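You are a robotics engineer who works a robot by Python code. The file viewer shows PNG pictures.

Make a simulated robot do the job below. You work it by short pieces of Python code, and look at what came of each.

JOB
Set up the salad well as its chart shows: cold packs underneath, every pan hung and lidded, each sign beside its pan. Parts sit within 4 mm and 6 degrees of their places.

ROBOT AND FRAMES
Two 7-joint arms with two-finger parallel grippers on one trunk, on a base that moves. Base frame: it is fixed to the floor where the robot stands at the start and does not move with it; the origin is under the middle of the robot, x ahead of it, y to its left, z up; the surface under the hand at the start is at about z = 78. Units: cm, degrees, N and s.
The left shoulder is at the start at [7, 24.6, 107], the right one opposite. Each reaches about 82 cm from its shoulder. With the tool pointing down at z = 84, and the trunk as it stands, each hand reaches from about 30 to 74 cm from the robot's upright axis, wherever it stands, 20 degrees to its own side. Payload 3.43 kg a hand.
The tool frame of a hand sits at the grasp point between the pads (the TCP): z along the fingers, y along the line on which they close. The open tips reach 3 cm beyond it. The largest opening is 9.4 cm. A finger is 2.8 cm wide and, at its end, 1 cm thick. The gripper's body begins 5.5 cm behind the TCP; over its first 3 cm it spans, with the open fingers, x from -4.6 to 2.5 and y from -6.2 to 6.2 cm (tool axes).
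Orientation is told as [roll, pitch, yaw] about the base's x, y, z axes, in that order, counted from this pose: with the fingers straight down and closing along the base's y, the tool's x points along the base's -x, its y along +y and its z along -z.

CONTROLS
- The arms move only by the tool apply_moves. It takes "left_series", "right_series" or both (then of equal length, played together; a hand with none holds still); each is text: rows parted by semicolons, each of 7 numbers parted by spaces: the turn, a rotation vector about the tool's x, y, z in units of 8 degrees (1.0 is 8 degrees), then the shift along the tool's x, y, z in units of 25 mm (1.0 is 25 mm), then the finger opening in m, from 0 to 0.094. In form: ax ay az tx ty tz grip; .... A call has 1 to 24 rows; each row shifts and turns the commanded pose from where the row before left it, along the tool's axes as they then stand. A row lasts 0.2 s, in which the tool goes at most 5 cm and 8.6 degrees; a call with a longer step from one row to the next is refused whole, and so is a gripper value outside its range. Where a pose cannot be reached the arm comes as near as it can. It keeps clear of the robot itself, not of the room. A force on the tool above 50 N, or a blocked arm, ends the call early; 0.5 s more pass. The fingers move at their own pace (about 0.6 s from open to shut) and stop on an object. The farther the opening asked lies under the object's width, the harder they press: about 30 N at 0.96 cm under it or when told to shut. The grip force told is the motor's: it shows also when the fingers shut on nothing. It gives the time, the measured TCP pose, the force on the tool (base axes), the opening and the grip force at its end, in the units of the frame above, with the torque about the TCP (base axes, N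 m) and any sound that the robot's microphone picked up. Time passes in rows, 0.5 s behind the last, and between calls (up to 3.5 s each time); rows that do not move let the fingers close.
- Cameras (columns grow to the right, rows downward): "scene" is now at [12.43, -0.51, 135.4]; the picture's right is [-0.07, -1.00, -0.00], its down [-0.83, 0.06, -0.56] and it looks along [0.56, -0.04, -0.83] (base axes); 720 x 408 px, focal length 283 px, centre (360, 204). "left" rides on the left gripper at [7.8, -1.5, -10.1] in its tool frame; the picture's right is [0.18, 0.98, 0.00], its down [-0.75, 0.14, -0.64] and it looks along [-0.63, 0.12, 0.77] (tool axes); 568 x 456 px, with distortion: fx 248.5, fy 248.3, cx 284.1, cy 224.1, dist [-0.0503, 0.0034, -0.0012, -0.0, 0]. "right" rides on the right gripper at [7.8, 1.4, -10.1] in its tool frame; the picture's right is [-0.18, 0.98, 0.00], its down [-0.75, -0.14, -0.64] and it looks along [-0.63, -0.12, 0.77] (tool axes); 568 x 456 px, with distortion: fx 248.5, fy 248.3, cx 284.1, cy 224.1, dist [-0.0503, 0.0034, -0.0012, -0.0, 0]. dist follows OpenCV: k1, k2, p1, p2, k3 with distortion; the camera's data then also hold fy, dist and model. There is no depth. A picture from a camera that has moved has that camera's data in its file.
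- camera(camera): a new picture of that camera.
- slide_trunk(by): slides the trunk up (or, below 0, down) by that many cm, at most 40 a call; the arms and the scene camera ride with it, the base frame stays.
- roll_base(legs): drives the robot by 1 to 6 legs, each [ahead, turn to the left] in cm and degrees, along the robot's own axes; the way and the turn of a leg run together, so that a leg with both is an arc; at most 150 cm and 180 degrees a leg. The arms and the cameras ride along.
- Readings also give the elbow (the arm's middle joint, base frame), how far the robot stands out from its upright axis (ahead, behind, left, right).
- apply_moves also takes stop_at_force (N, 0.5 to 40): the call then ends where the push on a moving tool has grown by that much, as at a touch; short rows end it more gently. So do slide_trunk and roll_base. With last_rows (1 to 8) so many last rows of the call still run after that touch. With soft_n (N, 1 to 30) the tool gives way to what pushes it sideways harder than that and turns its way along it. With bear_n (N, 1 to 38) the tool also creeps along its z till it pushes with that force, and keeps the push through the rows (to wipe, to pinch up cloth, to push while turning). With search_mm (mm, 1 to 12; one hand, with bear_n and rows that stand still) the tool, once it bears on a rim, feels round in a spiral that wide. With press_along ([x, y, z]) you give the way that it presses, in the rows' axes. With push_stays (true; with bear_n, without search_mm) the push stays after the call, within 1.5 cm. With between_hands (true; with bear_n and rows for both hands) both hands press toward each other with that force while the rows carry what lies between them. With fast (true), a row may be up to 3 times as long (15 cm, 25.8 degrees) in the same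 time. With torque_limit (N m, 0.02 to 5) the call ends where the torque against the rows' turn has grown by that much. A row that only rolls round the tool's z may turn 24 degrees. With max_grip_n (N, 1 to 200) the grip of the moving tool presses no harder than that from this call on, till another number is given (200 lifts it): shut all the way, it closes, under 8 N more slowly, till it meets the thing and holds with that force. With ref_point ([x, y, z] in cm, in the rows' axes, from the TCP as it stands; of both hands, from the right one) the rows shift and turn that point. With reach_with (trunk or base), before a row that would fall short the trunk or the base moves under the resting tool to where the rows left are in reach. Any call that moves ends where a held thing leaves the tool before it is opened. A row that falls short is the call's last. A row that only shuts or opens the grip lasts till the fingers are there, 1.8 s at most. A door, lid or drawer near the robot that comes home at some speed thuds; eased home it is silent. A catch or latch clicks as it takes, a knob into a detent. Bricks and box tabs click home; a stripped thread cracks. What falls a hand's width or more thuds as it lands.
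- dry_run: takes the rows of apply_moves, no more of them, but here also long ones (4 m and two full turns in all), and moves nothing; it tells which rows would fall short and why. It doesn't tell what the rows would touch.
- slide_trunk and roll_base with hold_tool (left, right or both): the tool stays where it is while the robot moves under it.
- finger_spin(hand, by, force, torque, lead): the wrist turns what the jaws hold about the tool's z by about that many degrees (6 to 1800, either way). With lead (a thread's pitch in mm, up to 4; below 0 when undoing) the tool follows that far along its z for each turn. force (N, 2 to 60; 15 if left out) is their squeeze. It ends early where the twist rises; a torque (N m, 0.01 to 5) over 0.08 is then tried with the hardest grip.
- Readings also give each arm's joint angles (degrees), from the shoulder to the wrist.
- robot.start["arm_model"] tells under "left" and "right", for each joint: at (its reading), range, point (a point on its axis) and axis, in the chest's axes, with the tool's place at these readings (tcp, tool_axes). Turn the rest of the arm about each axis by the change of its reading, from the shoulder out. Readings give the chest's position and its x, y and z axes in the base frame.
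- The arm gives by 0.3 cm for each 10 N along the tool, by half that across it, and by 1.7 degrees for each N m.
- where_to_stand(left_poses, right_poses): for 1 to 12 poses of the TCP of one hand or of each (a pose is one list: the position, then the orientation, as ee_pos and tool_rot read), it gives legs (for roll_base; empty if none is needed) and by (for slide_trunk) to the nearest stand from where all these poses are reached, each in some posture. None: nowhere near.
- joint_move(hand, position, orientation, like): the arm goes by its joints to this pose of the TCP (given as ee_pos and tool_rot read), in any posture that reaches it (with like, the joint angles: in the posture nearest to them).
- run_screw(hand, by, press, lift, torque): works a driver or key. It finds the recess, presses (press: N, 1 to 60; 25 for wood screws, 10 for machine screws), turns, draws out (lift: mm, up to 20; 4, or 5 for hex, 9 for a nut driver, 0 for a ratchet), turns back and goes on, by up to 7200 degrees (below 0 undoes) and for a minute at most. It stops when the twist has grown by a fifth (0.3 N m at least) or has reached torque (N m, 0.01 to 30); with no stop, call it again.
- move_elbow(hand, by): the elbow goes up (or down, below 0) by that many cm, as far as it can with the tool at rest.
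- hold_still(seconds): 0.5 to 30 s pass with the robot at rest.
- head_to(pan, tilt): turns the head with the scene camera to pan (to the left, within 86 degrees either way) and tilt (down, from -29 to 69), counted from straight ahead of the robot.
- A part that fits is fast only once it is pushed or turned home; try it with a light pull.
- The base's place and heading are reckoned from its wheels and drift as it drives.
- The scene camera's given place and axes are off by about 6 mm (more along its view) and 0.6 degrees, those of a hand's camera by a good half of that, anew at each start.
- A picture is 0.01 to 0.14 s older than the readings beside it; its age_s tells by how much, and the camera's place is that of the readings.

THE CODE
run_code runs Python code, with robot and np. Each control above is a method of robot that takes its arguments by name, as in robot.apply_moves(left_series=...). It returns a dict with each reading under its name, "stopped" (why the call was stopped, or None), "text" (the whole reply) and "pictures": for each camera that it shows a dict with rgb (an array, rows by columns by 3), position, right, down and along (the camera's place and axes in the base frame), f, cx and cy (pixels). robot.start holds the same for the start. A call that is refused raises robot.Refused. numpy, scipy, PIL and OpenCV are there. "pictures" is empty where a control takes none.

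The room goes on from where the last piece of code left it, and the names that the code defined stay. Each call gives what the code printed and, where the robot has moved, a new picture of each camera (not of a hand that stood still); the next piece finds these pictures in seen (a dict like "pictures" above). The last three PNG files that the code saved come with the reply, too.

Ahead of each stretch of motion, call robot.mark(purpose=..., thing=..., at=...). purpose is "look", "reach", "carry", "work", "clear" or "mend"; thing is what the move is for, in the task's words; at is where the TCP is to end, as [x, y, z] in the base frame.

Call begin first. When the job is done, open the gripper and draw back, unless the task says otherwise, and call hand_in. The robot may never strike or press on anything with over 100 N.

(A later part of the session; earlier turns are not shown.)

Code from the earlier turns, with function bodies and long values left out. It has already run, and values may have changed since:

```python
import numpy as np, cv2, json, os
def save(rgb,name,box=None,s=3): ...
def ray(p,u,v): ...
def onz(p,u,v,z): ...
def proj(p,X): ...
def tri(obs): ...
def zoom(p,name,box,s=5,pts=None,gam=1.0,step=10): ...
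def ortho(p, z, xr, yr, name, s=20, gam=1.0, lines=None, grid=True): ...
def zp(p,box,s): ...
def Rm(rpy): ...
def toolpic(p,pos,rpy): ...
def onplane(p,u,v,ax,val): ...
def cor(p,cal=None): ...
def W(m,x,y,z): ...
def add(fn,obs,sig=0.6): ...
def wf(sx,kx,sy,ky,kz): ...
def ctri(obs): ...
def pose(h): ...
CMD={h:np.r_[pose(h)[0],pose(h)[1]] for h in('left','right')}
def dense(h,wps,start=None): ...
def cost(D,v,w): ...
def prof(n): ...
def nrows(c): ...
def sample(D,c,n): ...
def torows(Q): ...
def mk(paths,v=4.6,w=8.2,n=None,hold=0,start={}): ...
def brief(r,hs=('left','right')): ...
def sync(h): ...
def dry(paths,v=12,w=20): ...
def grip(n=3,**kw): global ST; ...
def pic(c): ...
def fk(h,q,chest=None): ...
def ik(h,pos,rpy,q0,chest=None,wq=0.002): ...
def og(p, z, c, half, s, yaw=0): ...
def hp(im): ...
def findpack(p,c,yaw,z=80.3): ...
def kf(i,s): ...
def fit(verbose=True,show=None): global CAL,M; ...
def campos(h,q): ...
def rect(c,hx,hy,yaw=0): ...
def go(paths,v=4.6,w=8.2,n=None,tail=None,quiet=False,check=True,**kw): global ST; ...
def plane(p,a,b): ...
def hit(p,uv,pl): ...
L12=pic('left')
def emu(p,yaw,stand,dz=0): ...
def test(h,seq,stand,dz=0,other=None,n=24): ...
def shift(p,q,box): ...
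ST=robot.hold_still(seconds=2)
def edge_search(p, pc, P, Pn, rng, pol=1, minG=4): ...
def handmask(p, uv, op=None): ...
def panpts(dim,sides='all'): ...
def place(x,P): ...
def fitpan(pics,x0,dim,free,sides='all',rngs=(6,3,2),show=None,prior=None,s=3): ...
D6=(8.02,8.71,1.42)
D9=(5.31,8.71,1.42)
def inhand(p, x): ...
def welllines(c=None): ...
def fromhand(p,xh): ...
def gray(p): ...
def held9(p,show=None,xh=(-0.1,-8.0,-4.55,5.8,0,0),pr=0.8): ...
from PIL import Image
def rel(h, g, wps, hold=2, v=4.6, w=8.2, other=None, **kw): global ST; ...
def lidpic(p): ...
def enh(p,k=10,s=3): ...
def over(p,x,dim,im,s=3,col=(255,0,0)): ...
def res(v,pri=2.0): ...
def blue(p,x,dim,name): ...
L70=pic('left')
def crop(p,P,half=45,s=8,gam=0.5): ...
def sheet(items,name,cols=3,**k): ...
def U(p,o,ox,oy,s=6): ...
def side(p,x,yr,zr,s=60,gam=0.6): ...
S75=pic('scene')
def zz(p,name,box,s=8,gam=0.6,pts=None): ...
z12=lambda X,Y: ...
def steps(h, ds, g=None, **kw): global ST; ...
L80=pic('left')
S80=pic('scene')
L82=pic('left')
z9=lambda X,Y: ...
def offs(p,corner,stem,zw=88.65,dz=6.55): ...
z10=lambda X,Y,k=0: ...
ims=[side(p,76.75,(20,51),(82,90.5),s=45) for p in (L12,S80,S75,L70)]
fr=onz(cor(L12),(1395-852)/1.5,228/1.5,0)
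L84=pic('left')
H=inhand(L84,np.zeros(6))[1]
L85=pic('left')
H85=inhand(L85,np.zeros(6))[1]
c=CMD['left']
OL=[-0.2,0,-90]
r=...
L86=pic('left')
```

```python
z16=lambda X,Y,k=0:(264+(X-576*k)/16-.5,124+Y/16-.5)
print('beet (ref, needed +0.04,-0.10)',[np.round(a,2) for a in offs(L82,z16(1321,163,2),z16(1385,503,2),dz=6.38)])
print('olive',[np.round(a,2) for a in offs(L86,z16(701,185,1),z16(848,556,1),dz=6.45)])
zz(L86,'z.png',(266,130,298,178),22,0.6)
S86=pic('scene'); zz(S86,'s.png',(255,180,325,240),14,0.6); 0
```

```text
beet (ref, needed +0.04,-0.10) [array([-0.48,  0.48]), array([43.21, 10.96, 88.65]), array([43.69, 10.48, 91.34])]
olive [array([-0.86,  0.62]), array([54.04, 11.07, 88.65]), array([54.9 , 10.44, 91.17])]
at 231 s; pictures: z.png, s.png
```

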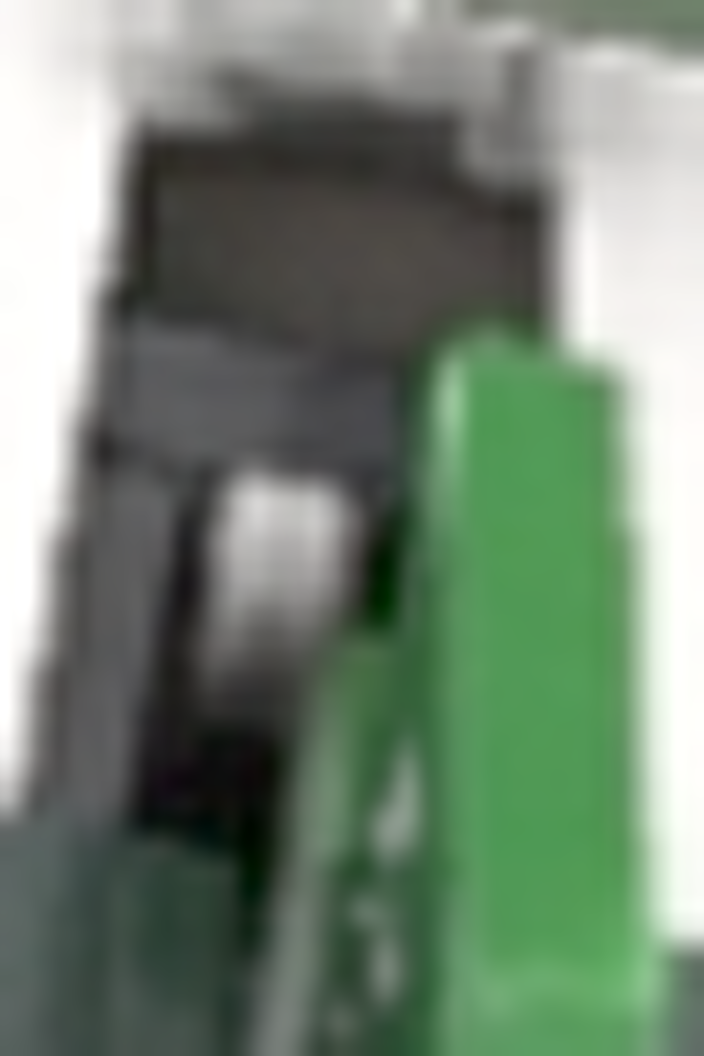

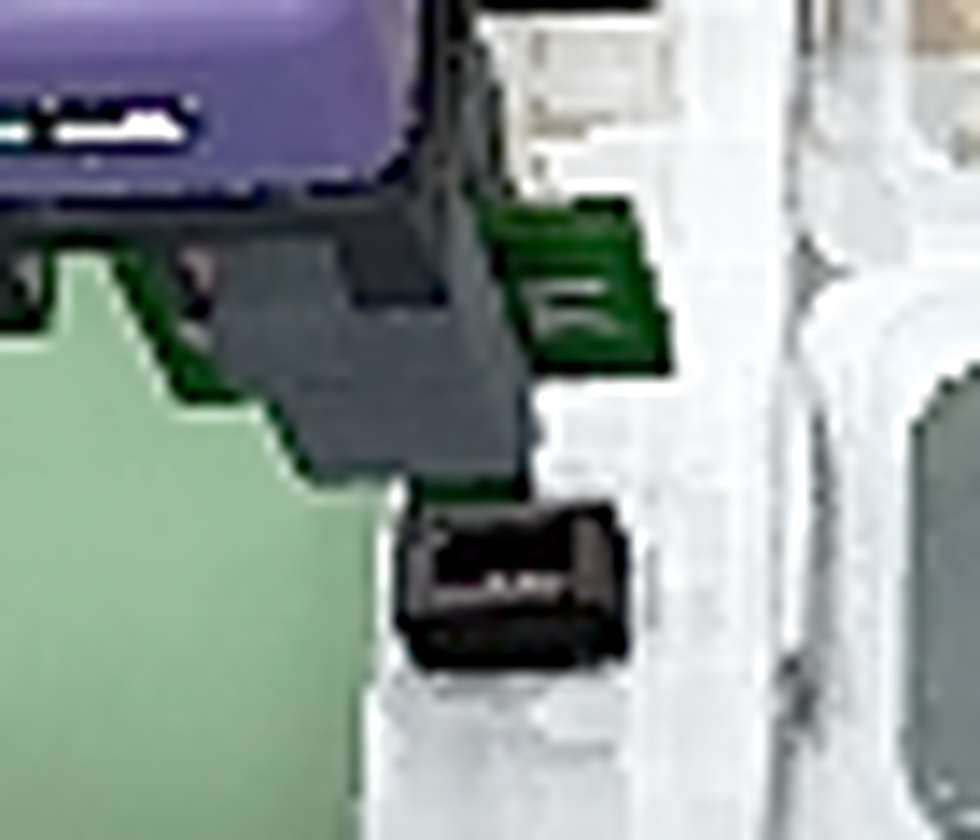

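```python
sc=cor(S86); z14=lambda X,Y:(255+X/14-.5,180+Y/14-.5)
for nm,(X,Y) in dict(stem_l=(408,500),stem_r=(522,497),plate_bl=(178,405),plate_br=(668,375)).items(): print(nm,np.round(onplane(sc,*z14(X,Y),0,54.95),2))
for nm,(X,Y) in dict(bl=(405,512),br=(612,500),fl=(395,615),fr=(622,608),slot_l=(432,570),slot_r=(575,560)).items(): print(nm,onz(sc,*z14(X,Y),90.4).round(2))
zz(S86,'s.png',(275,205,307,232),30,0.4);0
```

```text
stem_l [54.95 10.78 91.66]
stem_r [54.95  9.37 91.58]
plate_bl [54.95 12.98 94.2 ]
plate_br [54.95  7.08 94.27]
bl [55.52 11.14 90.4 ]
br [55.53  8.47 90.4 ]
fl [54.   11.15 90.4 ]
fr [53.91  8.26 90.4 ]
slot_l [54.63 10.73 90.4 ]
slot_r [54.66  8.9  90.4 ]
at 231 s; pictures: s.png
```

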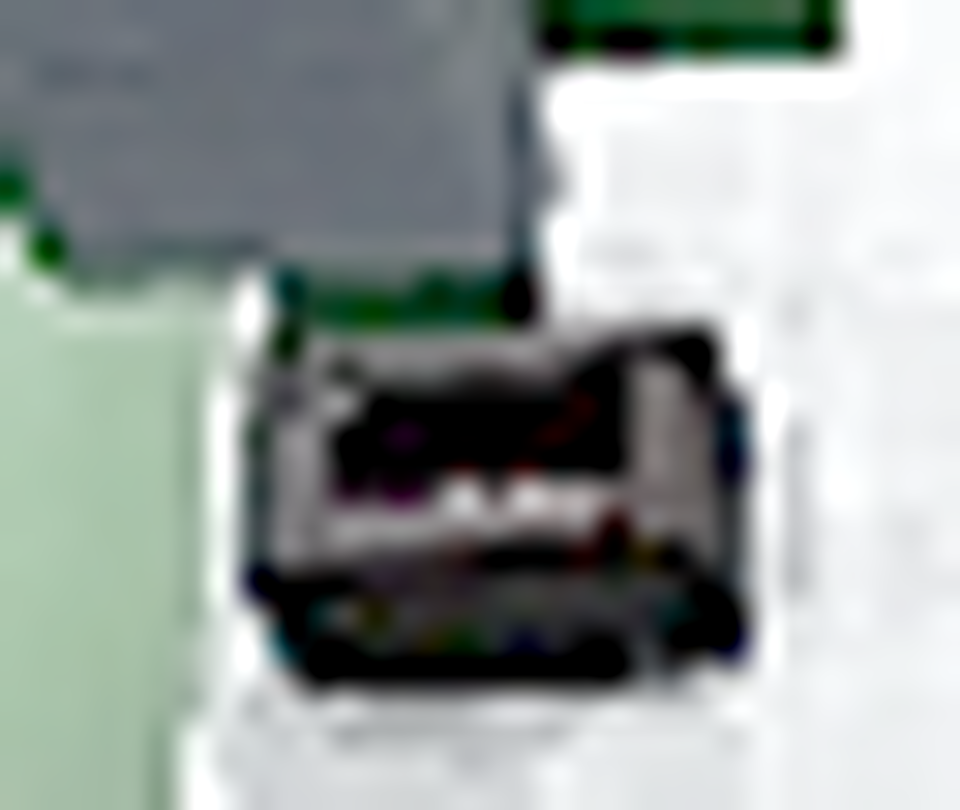

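```python
r=steps('left',[[-0.35,-0.02,-0.05],[0,0,-0.15],[0,0,-0.4],[0,0,-0.5],[0,0,-0.5],[0,0,-0.5],[0,0,-0.5],[0,0,-0.4]],stop_at_force=5)
L87=pic('left'); L87['op']=ST['left_opening']
Image.fromarray(np.hstack([zz(p,None,(264,124,300,172),16,0.5) for p in (L85,L87)])).save('z.png')
print(inhand(L87,np.zeros(6))[1].round(2))
```

```text
t 233.9 stopped: stopped in row 8 (left hand): the force on the tool changed by as much as was asked; the commanded pose now lies on the row's line, as far along as the tool got
  left [54.68, 9.75, 95.15] [0.1, -0.1, -89.7] F [-0.7, 0.1, 0.9] T [0.0, 0.01, -0.05] open 0.86 grip 29.7 q [115.0, 42.3, 78.5, 124.4, -40.0, -101.9, 21.3] elb [45.65, 41.98, 116.43]
  >> left joints allow a turn about the tool's z of: [240.0, -210.0]
  >> stopped in row 8 (left hand): the force on the tool changed by as much as was asked; the commanded pose now lies on the row's line, as far along as the tool got
[ 54.68   9.68  95.17   0.16  -0.04 -89.73]
at 234 s; pictures: scene, left, z.png
```

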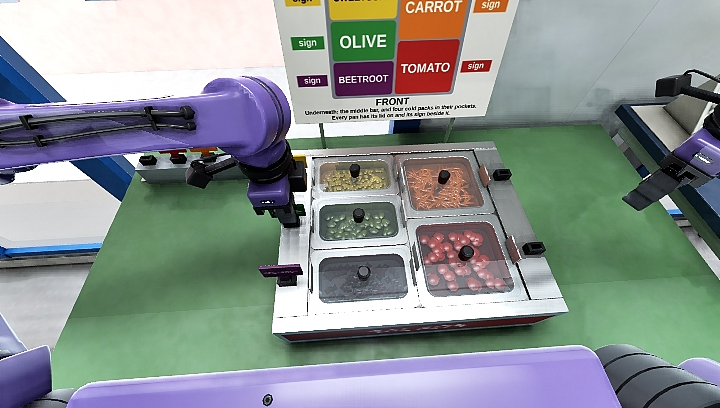

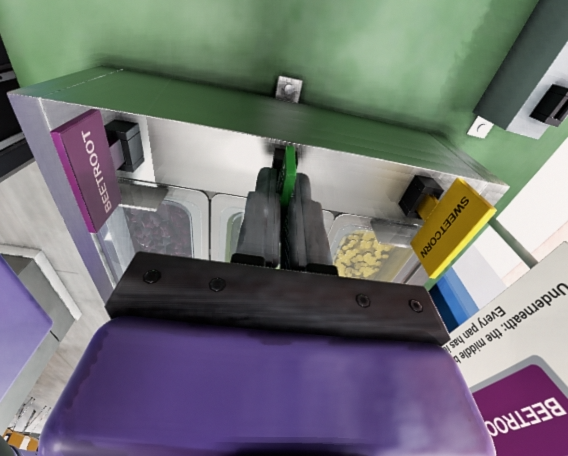

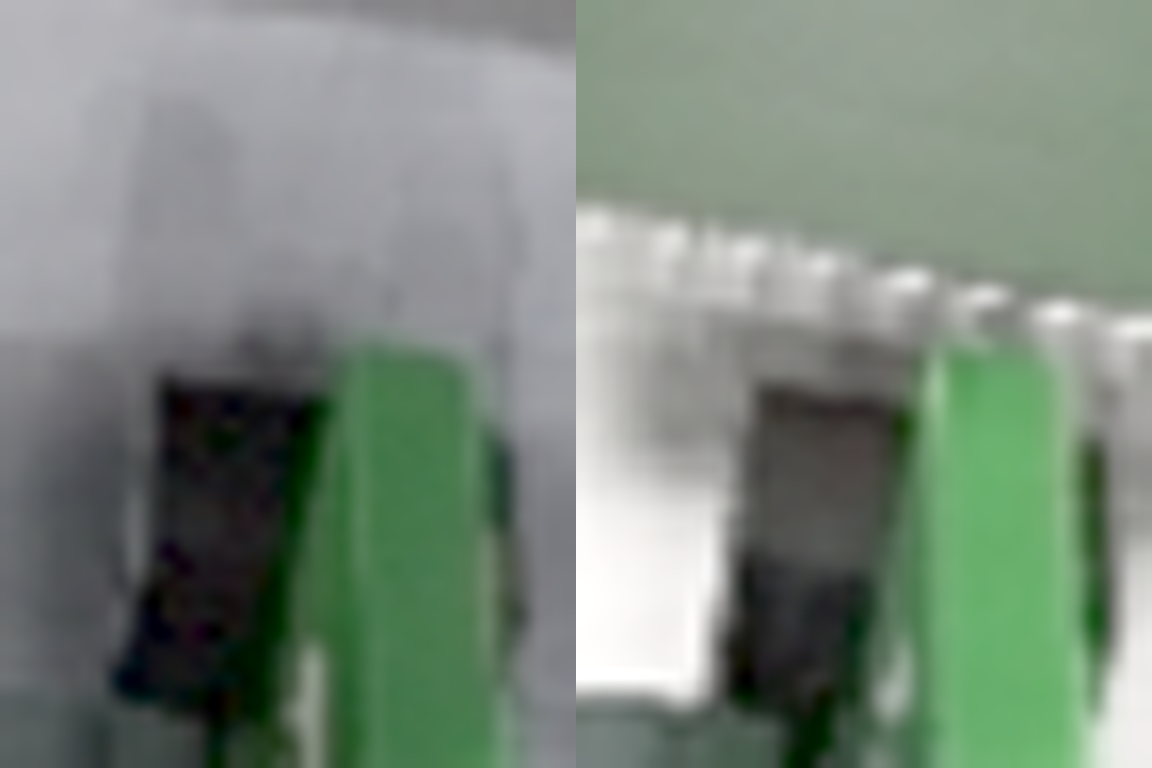

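```python
seqC=[([66,5,105],-90),([62.9,-32.1,104],-90),([62.9,-32.1,94.8],-90)]
seqT=[([60,5,105],-90),([50,-20,104],-90),([46.65,-32.1,102],-90),([46.65,-32.1,94.8],-90)]
seqR=[([77,38.7,98],-90),([77,38.7,89.3],-90),([70,25,104],-90)]
for st in ((17.26,0,-15),(17.26,0,-20),(17.26,0,-25),(17.26,0,-30),(17.26,0,-35)):
    for dz in (0,6):
        print(st,dz,'| C',test('left',seqC,st,dz)[:70],'| T',test('left',seqT,st,dz)[:70],'| R',test('left',seqR,st,dz)[:40])
```

```text
(17.26, 0, -15) 0 | C k=8 left hand would fall short: row 16 (row 16: the arm is stretched;  | T k=6 left hand would fall short: row 17, 18 (row 17: the arm would meet | R ok
(17.26, 0, -15) 6 | C k=8 left hand would fall short: row 16 (row 16: joint 2 at its end (1  | T k=6 left hand would fall short: row 18 (row 18: the arm would meet the | R ok
(17.26, 0, -20) 0 | C k=8 left hand would fall short: row 16 (row 16: the arm would meet the | T ok | R ok
(17.26, 0, -20) 6 | C k=8 left hand would fall short: row 16 (row 16: the arm would meet the | T ok | R ok
(17.26, 0, -25) 0 | C ok | T ok | R ok
(17.26, 0, -25) 6 | C ok | T ok | R ok
(17.26, 0, -30) 0 | C ok | T ok | R ok
(17.26, 0, -30) 6 | C ok | T ok | R ok
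(17.26, 0, -35) 0 | C ok | T ok | R ok
(17.26, 0, -35) 6 | C ok | T ok | R ok
at 234 s; pictures: scene
```

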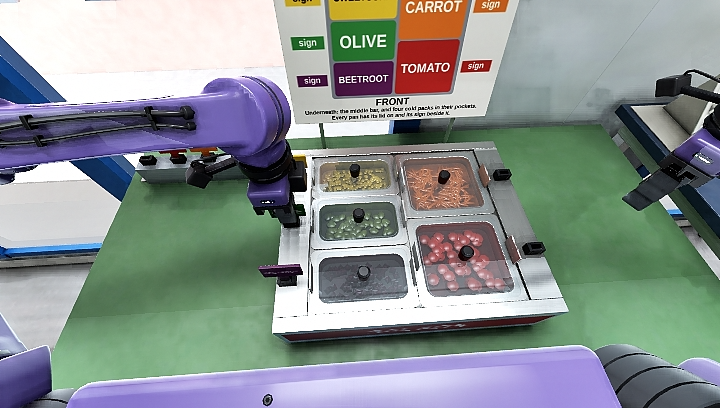

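```python
robot.mark(purpose='reach',thing='CARROT sign',at=[76.85,31.7,89.5])
c=CMD['left']; OL=[-0.2,0,-90.2]
r=rel('left',0.022,[([c[0],c[1],100.3],OL,None,1.5),([60,18,100],OL,None,4),([76.85,31.65,97],OL,None,3.5),([76.85,31.65,89.45],OL,None,0)],v=4.6)
L88=pic('left'); L88['op']=2.2; S88=pic('scene')
H=inhand(L88,np.zeros(6))[1]; print(H.round(2))
Image.fromarray(np.hstack([zz(p,None,(245,115,325,215),9,0.45) for p in (L80,L88)])).save('z.png')
zz(S88,'s.png',(240,140,340,300),7,0.7);0
```

```text
left rows 13 err [-0.21  0.03  0.06]
t 237.3 stopped: None
  left [76.64, 31.68, 89.51] [-0.4, -0.1, -90.4] F [-0.2, -0.4, -1.0] T [0.01, 0.02, 0.01] open 2.26 grip 0.1 q [97.9, 47.9, 80.0, 75.7, -50.0, -106.3, -29.5] elb [45.72, 44.04, 109.7]
  >> left joints allow a turn about the tool's z of: [150.0, -260.0]
[ 76.55  31.6   89.52  -0.44   0.08 -90.41]
at 237 s; pictures: scene, left, z.png, s.png
```

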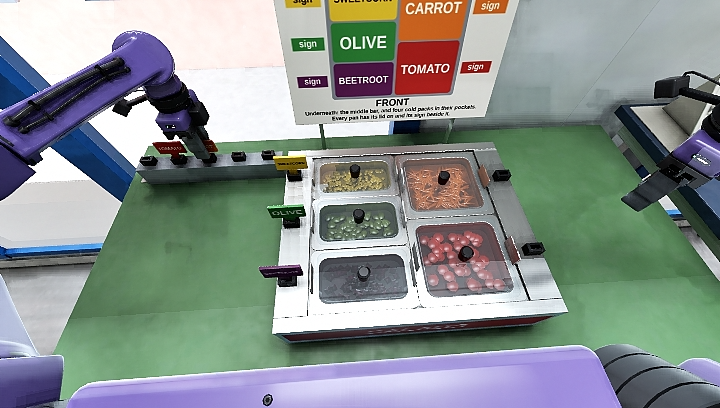

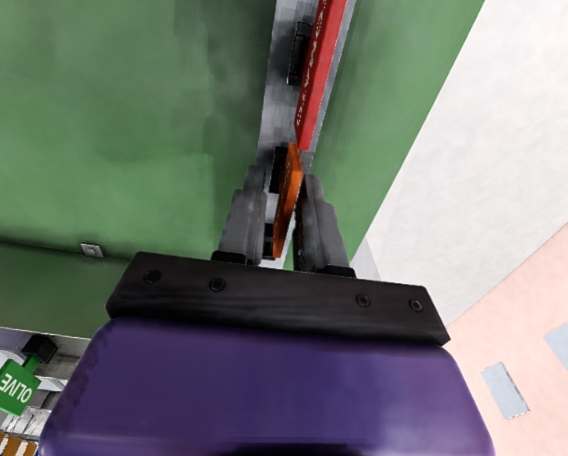

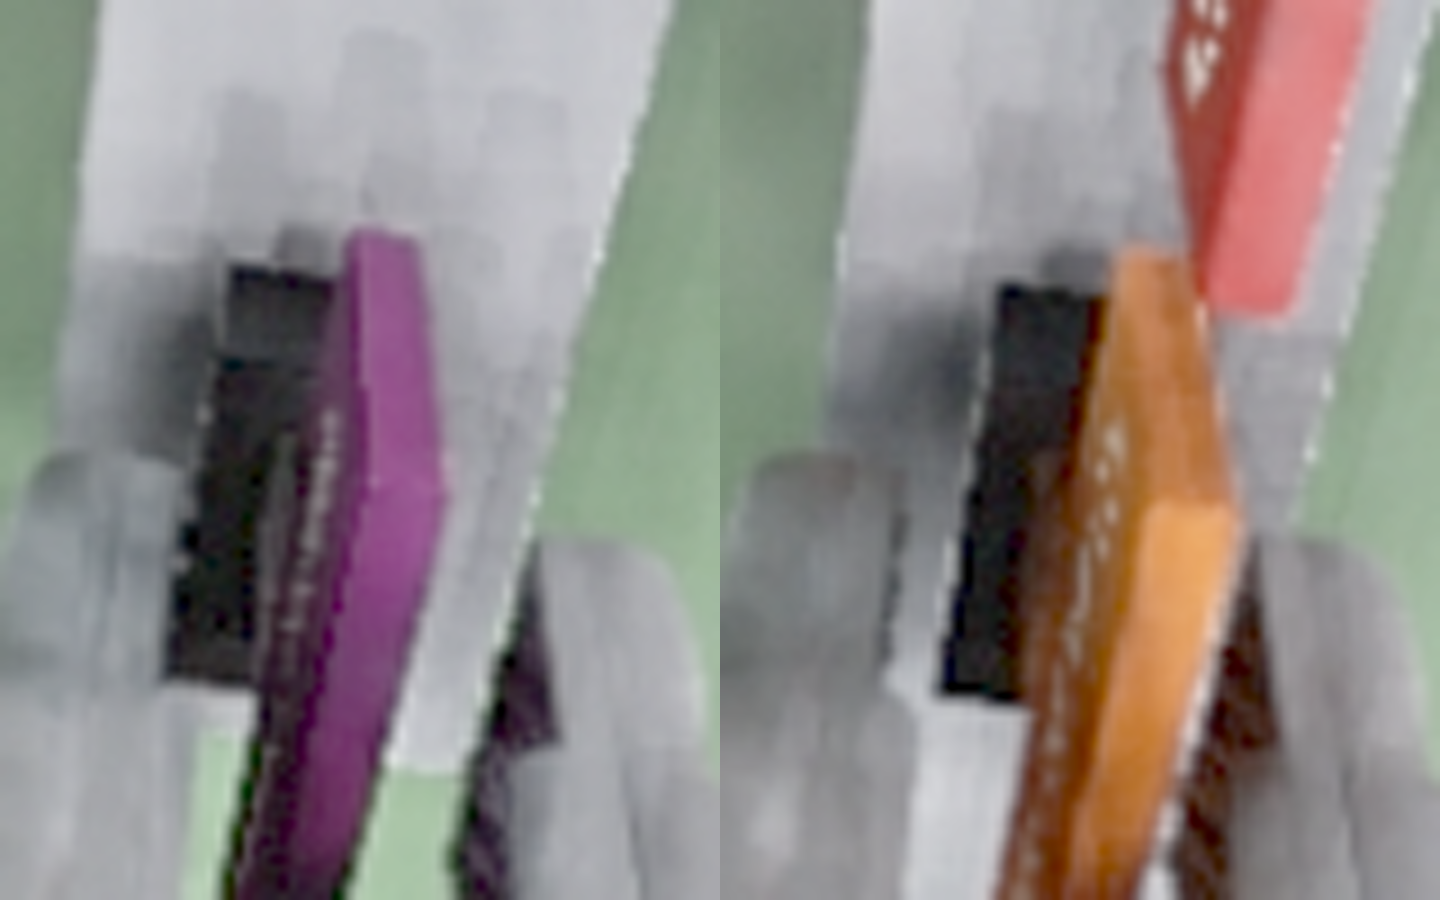

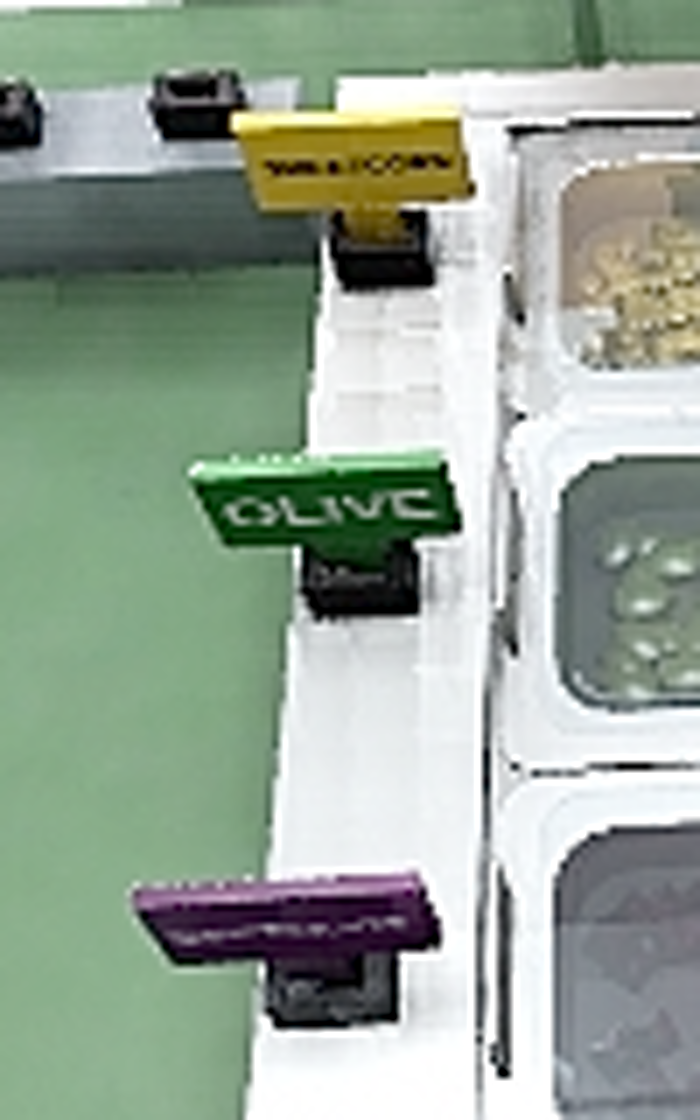

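```python
c=CMD['left']
r=go({'left':[([c[0]+0.22,c[1]-0.08,c[2]],[0,0,-90],0.022,0)]},n=1,tail=[0.0,0.0,0.0])
L89=pic('left'); L89['op']=ST['left_opening']; H89=inhand(L89,np.zeros(6))[1]; print(H89.round(2))
assert 0.3<ST['left_opening']<1.1
robot.mark(purpose='carry',thing='CARROT sign',at=[62.9,-32.1,95.2])
c=CMD['left']
r=go({'left':[([c[0],c[1],92.0],None,None,0)]},n=3,stop_at_force=20,quiet=True)
assert not r['stopped']
r=go({'left':[([c[0]-0.5,c[1],96.5],None,None,2),([60,20,99],[0,0,-76],None,0)]},v=4.4)
assert not r['stopped']
ST=robot.slide_trunk(by=7); brief(ST); assert not ST['stopped']
ST=robot.roll_base(legs=[[0,-28]]); print(ST['text'])
sync('left'); sync('right'); print(CMD)
L90=pic('left'); L90['op']=ST['left_opening']; S90=pic('scene')
Image.fromarray(S90['rgb']).resize((1440,816),Image.LANCZOS).save('s.png')
```

```text
left rows 4 err [-0.12  0.02 -0.09]
t 238.3 stopped: None
  left [76.95, 31.59, 89.36] [-0.2, 0.0, -89.9] F [-2.8, -0.4, 0.1] T [0.02, 0.12, -0.04] open 0.84 grip 30.4 q [97.9, 47.4, 80.0, 74.9, -50.0, -106.1, -29.5] elb [45.89, 44.01, 109.53]
  >> left joints allow a turn about the tool's z of: [150.0, -260.0]
[ 76.79  31.63  89.62  -0.26  -0.02 -89.94]
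left rows 8 err [-0.16  0.09 -0.02]
t 241.9 stopped: None
  left [59.84, 20.09, 98.98] [-0.2, -0.2, -76.1] F [0.1, 1.4, -0.5] T [-0.02, -0.01, 0.01] open 0.84 grip 30.0 q [121.1, 56.6, 74.9, 117.4, -33.1, -112.6, 19.7] elb [40.37, 47.41, 115.51]
  >> left joints allow a turn about the tool's z of: [230.0, -210.0]
t 243.4 stopped: None
  left [60.09, 20.12, 105.89] [-0.2, -0.2, -76.1] F [-1.1, 0.6, 0.2] T [0.03, 0.01, 0.01] open 0.84 grip 30.3 q [119.6, 56.8, 76.3, 117.4, -33.3, -113.4, 20.2] elb [40.5, 47.67, 122.53]
  right [51.19, -47.0, 108.05] [0.0, 0.1, -150.1] F [0.1, -0.6, -0.2] T [0.02, -0.06, -0.03] open 3.95 grip 0.0 q [121.6, 102.0, 85.1, 118.0, 29.6, 156.6, -79.5] elb [21.79, -53.44, 112.18]
clock: 245.5
left_ee_pos: [64.43, -2.51, 106.01]
left_tool_rot: [0.0, -0.2, -104.3]
left_force: [-0.1, -0.9, -0.9]
left_ft_torque: [-0.03, 0.0, -0.02]
left_opening: 0.84
left_finger_force: 29.9
left_joint angles: [119.7, 56.8, 76.3, 117.5, -33.2, -113.4, 20.3]
left_elbow: [59.98, 30.79, 122.17]
right_ee_pos: [24.62, -57.41, 108.18]
right_tool_rot: [0.0, 0.1, -178.4]
right_force: [0.2, 0.9, -0.5]
right_ft_torque: [-0.01, -0.03, -0.02]
right_opening: 3.95
right_finger_force: 0.1
right_joint angles: [121.6, 102.1, 85.2, 118.1, 29.6, 156.7, -79.5]
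right_elbow: [-4.24, -49.32, 111.85]
trunk travel left (down, up): [-71.9, 12.1]
robot x, y, heading: [17.1, 0.06, -28.2]
stands out: [48.3, 27.2, 54.3, 59.6]
chest position: [17.15, 0.07, 113.89]
chest axes: [[0.8807, -0.4736, 0.0], [0.4736, 0.8807, 0.0004], [-0.0002, -0.0003, 1.0]]
head pan, tilt: [-4.1, 58.0]
{'left': array([  64.43,   -2.51,  106.01,    0.  ,   -0.2 , -104.3 ]), 'right': array([  24.62,  -57.41,  108.18,    0.  ,    0.1 , -178.4 ])}
at 246 s; pictures: scene, right, left, s.png
```

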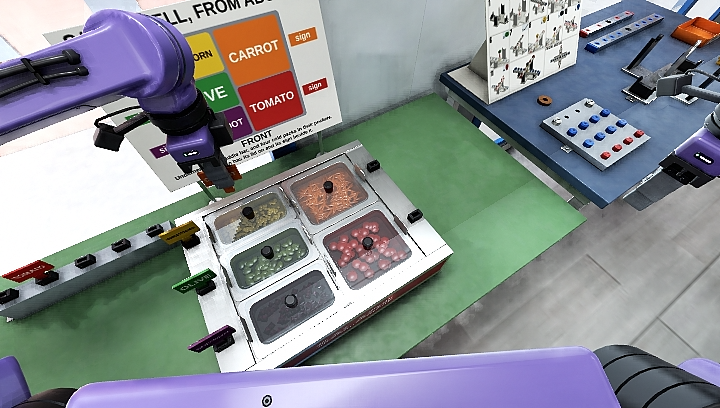

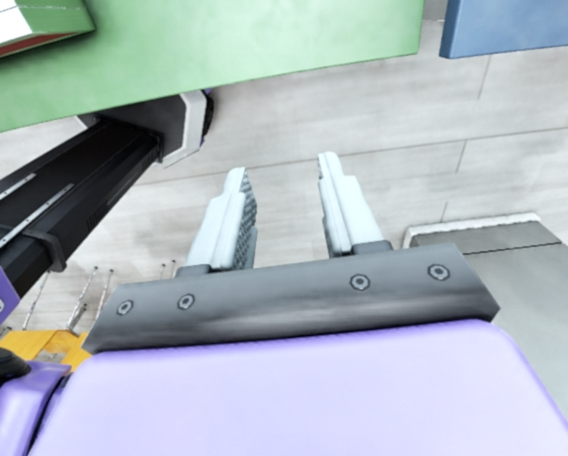

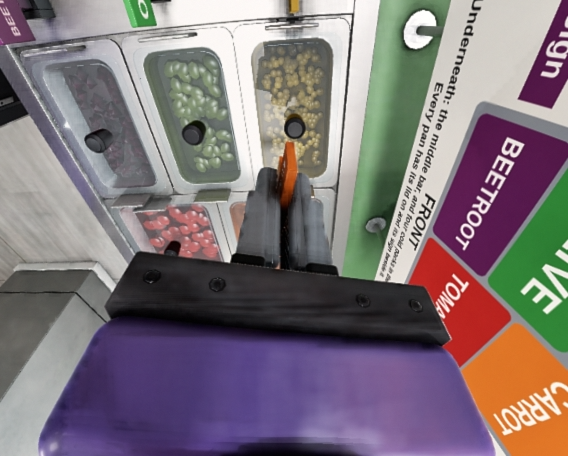

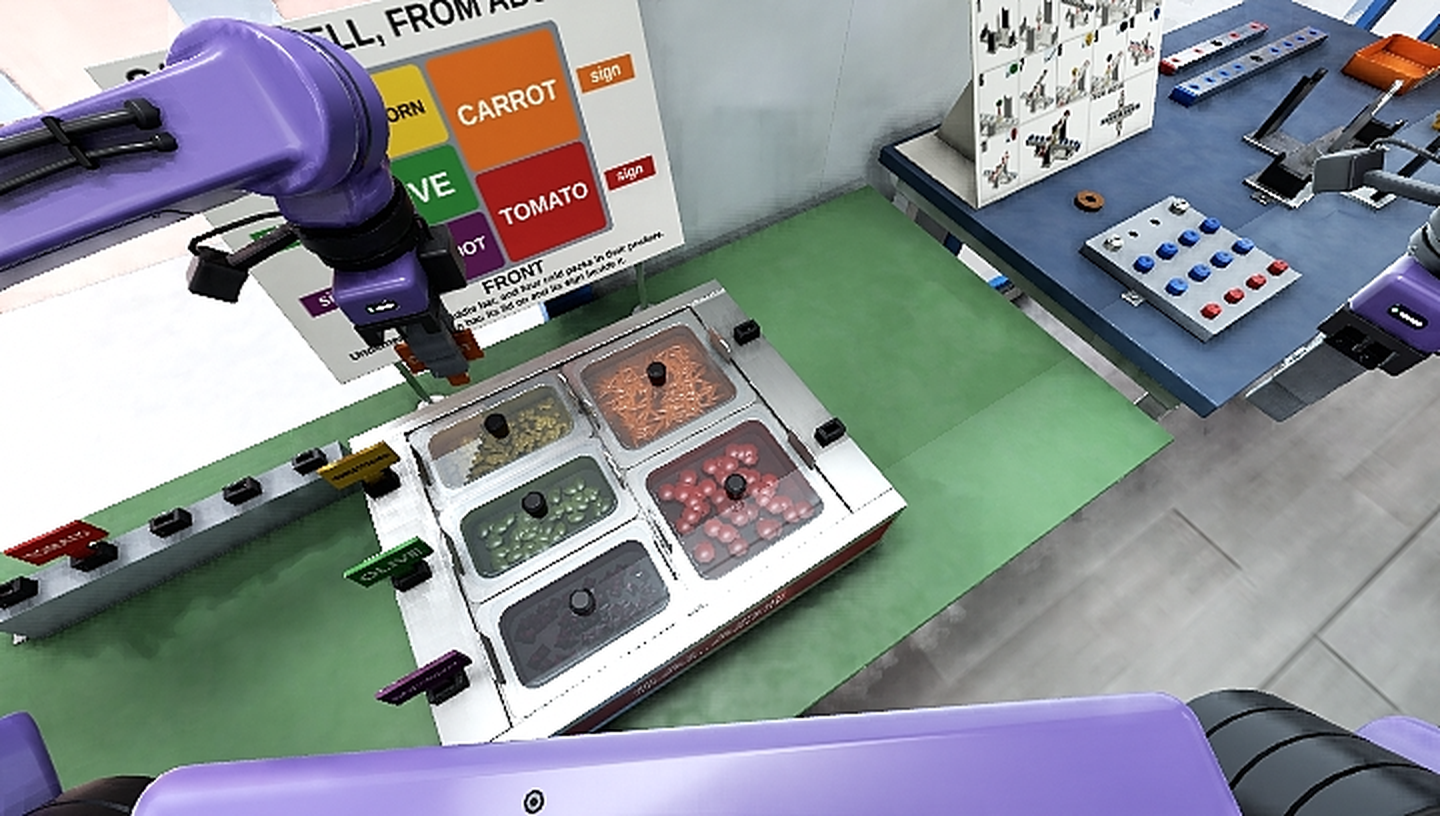

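```python
IS=['ix+','ix-','iy+','iy-']
P0=dict(carrot=([62.75,-19.97],D6),tomato=([46.48,-20.05],D6),corn=([65.5,-2.3],D9),olive=([54.82,-2.35],D9),beet=([43.93,-2.4],D9))
for p,nm in ((S88,'scene before'),(S90,'scene now'),(L90,'left now')):
    print(nm)
    for k,(c,D) in P0.items():
        if p is L90 and k in('carrot','tomato'): continue
        x,n,m=fitpan([p],[c[0],c[1],88.48,0,0,0],D,[0,1,5],sides=IS,rngs=(7,4,3,2)); print('  ',k,x[[0,1,5]].round(2),n,round(m,2))
ims=[ortho(cor(p),90.4,(42,68),(-37,-27),None,s=40,gam=0.5) for p in (S88,S90)]
Image.fromarray(np.hstack([i[:1040,:400] for i in ims])).save('a.png')
```

```text
scene before
   carrot [ 62.63 -19.91  -0.08] 89 0.23
   tomato [ 46.47 -20.03   0.07] 96 0.21
   corn [65.49 -2.33  0.  ] 96 0.21
   olive [54.8  -2.38 -0.12] 96 0.19
   beet [43.92 -2.42  0.04] 96 0.17
scene now
   carrot [ 62.46 -20.23  -0.62] 95 0.2
   tomato [ 46.3  -20.15  -0.34] 96 0.13
   corn [65.49 -2.64 -0.58] 96 0.25
   olive [54.77 -2.61 -0.55] 96 0.1
   beet [43.88 -2.52 -0.32] 96 0.14
left now
   corn [65.6  -1.97 -0.41] 70 0.24
   olive [54.97 -2.82 -0.54] 96 0.18
   beet [44.02 -2.71 -2.15] 75 0.49
at 246 s; pictures: a.png
```

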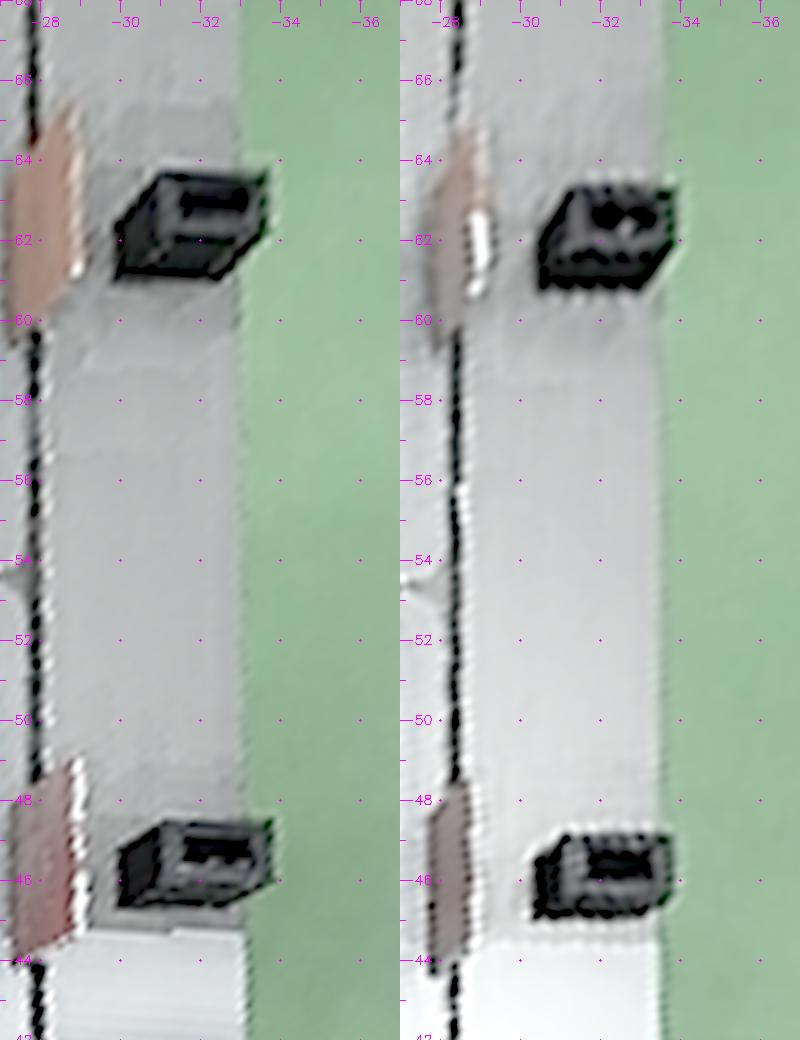

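```python
robot.mark(purpose='carry',thing='CARROT sign',at=[62.65,-32.5,95.2])
OL=[0,0,-90.45]
r=go({'left':[([62.7,-32.5,102],OL,None,2.5),([62.7,-32.5,98.0],OL,None,0)]},v=4.2)
L91=pic('left'); L91['op']=ST['left_opening']; S91=pic('scene')
Image.fromarray(np.hstack([zz(p,None,(264,124,300,172),16,0.5) for p in (L89,L91,L82)])).save('z.png')
print(inhand(L91,np.zeros(6))[1].round(2))
```

```text
left rows 10 err [-0.28 -0.06 -0.11]
t 248.1 stopped: None
  left [62.42, -32.56, 97.89] [-0.3, 0.1, -90.9] F [0.8, -0.6, -0.7] T [0.01, 0.0, 0.0] open 0.84 grip 29.8 q [101.7, -4.7, 75.5, 55.3, -39.8, -101.6, 26.5] elb [57.52, 0.58, 119.32]
  >> left joints allow a turn about the tool's z of: [210.0, -170.0]
[ 62.48 -32.65  97.88  -0.28  -0.   -90.99]
at 248 s; pictures: scene, left, z.png
```

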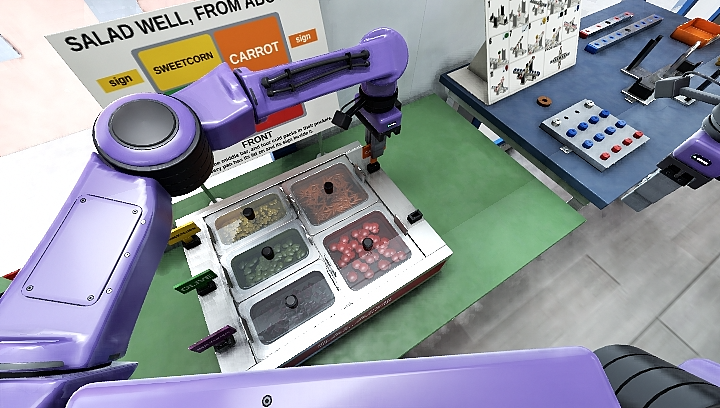

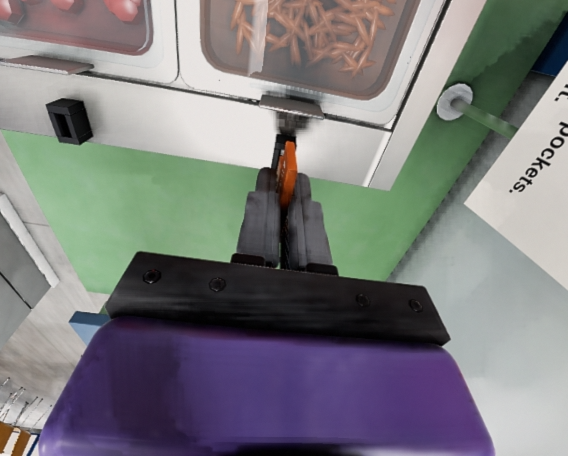

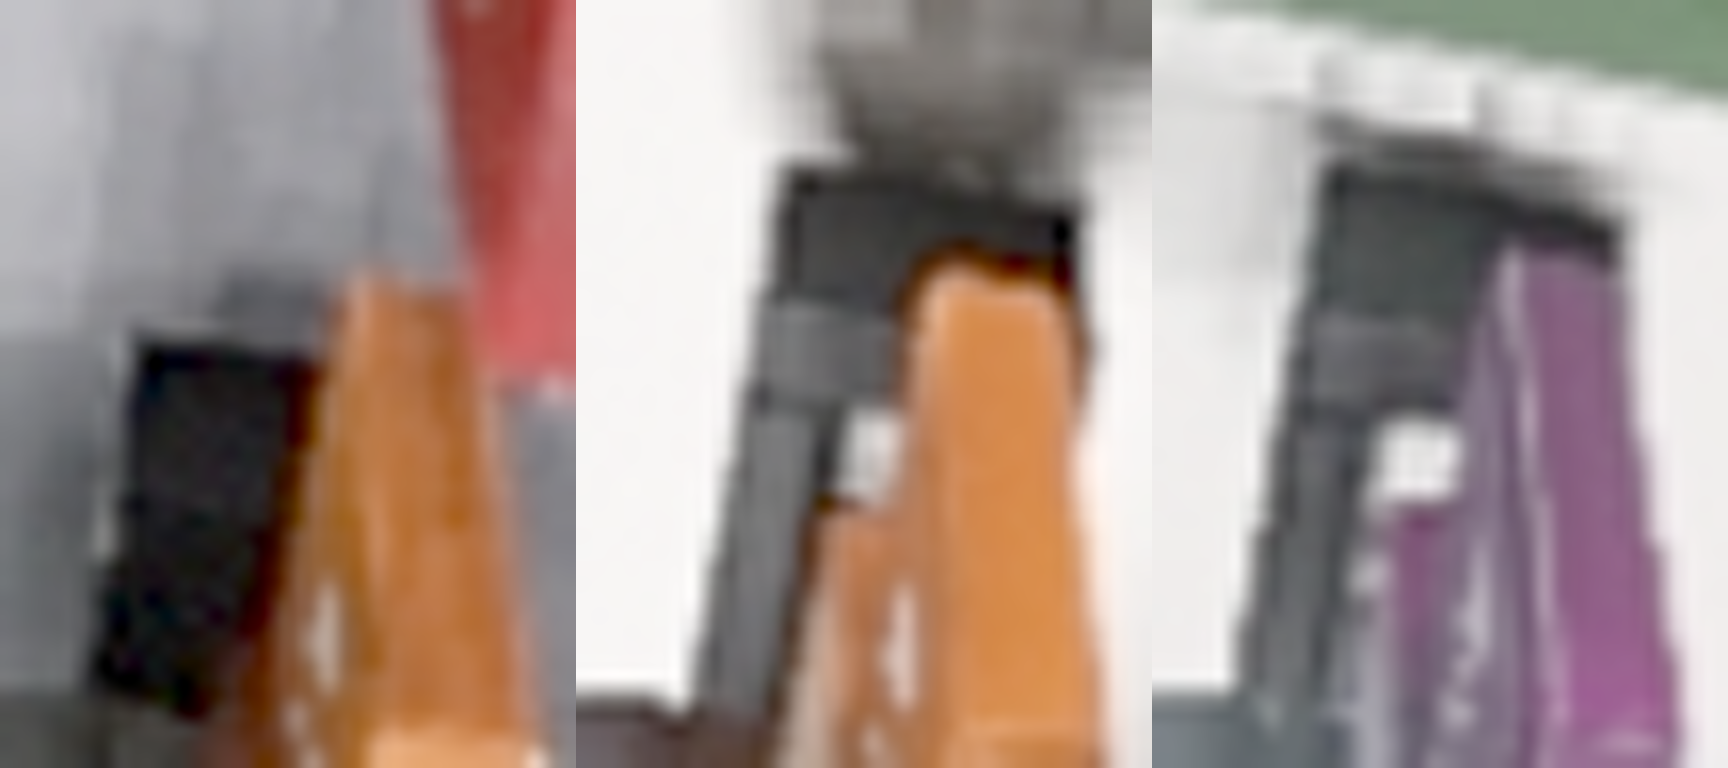

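```python
print('carrot',[np.round(a,2) for a in offs(L91,z16(782,168,1),z16(820,508,1),dz=6.42)])
print('tomato socket'); ims=[ortho(cor(L91),90.4,(44,49),(-35,-30),None,s=100,gam=0.45),ortho(cor(L91),90.4,(60,65),(-35,-30),None,s=100,gam=0.45)]
Image.fromarray(np.hstack([i[:500,:500] for i in ims])).save('a.png')
```

```text
carrot [array([-0.32,  0.48]), array([ 61.87, -31.4 ,  88.65]), array([ 62.19, -31.88,  91.46])]
tomato socket
at 248 s; pictures: a.png
```

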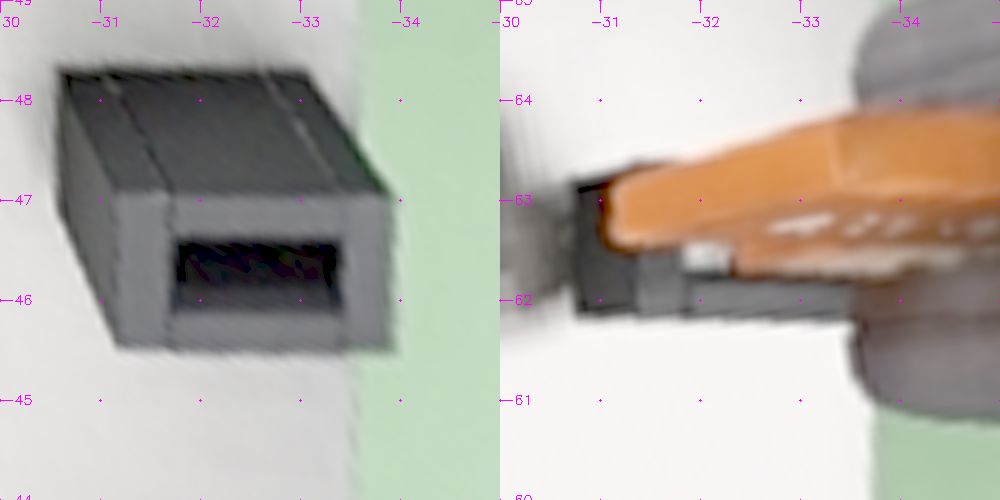

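```python
r=steps('left',[[0.19,-0.1,-0.1],[0,0,-0.3],[0,0,-0.4],[0,0,-0.5],[0,0,-0.5],[0,0,-0.5],[0,0,-0.5],[0,0,-0.4]],stop_at_force=5)
L92=pic('left'); L92['op']=ST['left_opening']
Image.fromarray(np.hstack([zz(p,None,(264,124,300,172),16,0.5) for p in (L89,L92)])).save('z.png')
print(inhand(L92,np.zeros(6))[1].round(2))
```

```text
t 249.9 stopped: stopped in row 7 (left hand): the force on the tool changed by as much as was asked; the commanded pose now lies on the row's line, as far along as the tool got
  left [62.79, -32.59, 96.76] [-0.2, -0.3, -90.9] F [-0.1, -1.5, 0.6] T [-0.1, -0.01, 0.01] open 0.84 grip 29.7 q [100.9, -4.7, 74.3, 55.3, -40.7, -99.3, 25.2] elb [57.68, 0.55, 118.66]
  >> left joints allow a turn about the tool's z of: [210.0, -170.0]
  >> stopped in row 7 (left hand): the force on the tool changed by as much as was asked; the commanded pose now lies on the row's line, as far along as the tool got
[ 62.69 -32.66  96.75  -0.26  -0.28 -90.93]
at 250 s; pictures: scene, left, z.png
```

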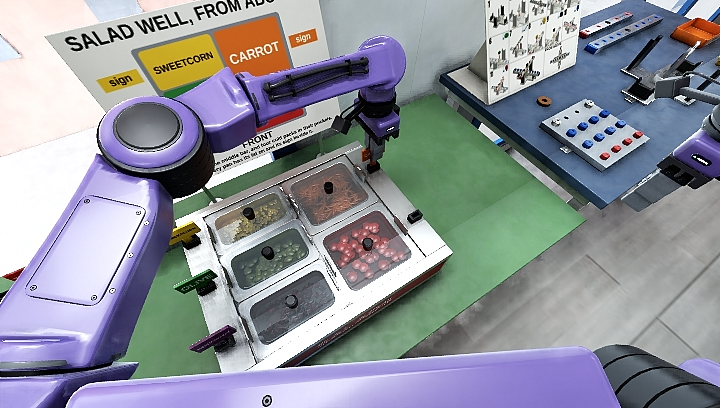

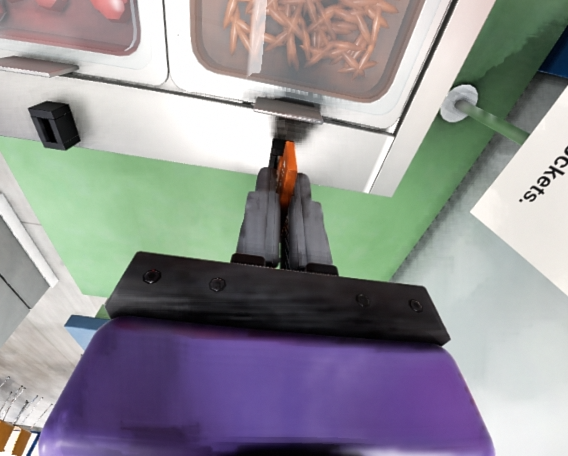

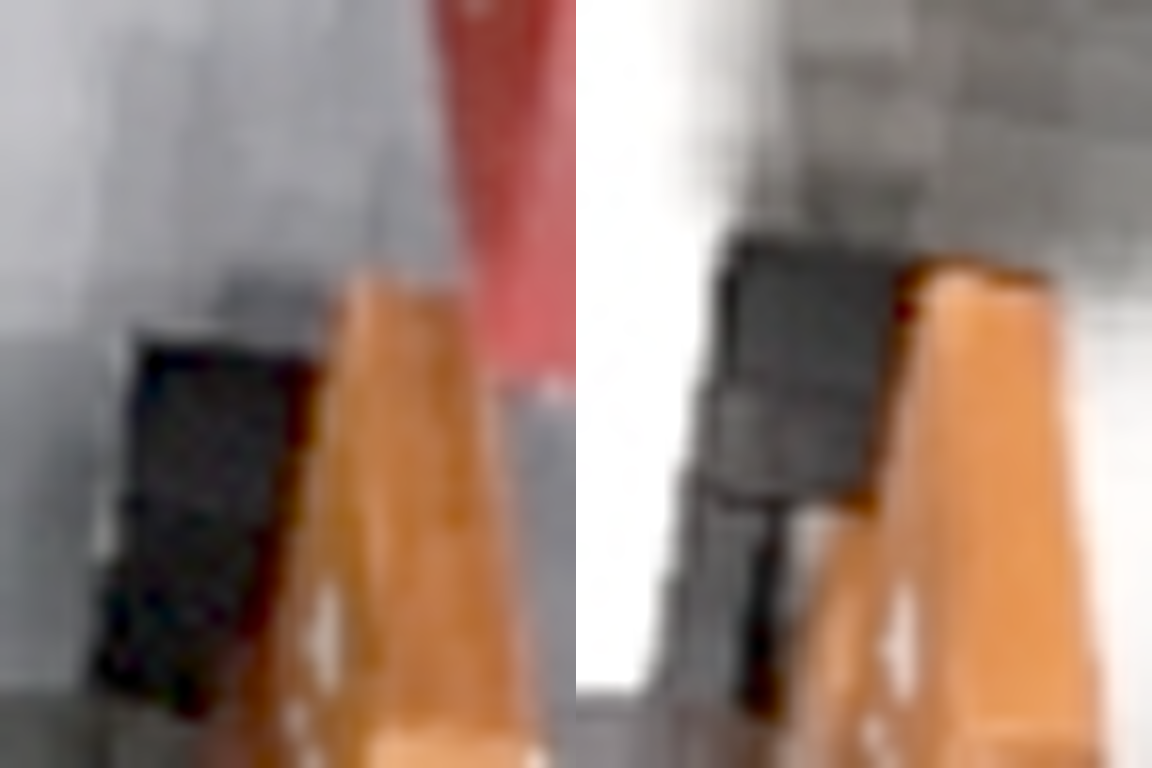

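```python
o=offs(L92,z16(725,234,1),z16(820,508,1),dz=6.42); print([np.round(a,2) for a in o])
dx=float(np.clip(o[0][0]+0.51,-0.1,0.05))
r=steps('left',[[dx,-0.12,0.08],[0,0,0],[0,0,-0.35],[0,0,-0.45],[0,0,-0.5],[0,0,-0.5],[0,0,-0.4]],stop_at_force=5)
L93=pic('left'); L93['op']=ST['left_opening']
Image.fromarray(np.hstack([zz(p,None,(264,124,300,172),16,0.5) for p in (L89,L93)])).save('z.png')
print(inhand(L93,np.zeros(6))[1].round(2))
```

```text
[array([-0.57,  0.52]), array([ 61.84, -31.4 ,  88.65]), array([ 62.41, -31.92,  90.33])]
t 252.0 stopped: stopped in row 7 (left hand): the force on the tool changed by as much as was asked; the commanded pose now lies on the row's line, as far along as the tool got
  left [62.76, -32.84, 95.11] [0.0, 0.1, -91.0] F [-0.7, 0.0, 0.1] T [-0.01, -0.03, 0.01] open 0.84 grip 30.1 q [99.9, -5.6, 72.7, 54.7, -41.5, -97.6, 24.5] elb [57.56, 0.06, 118.12]
  >> left joints allow a turn about the tool's z of: [210.0, -170.0]
  >> stopped in row 7 (left hand): the force on the tool changed by as much as was asked; the commanded pose now lies on the row's line, as far along as the tool got
[ 62.53 -32.91  95.06  -0.03   0.13 -90.97]
at 252 s; pictures: scene, left, z.png
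```

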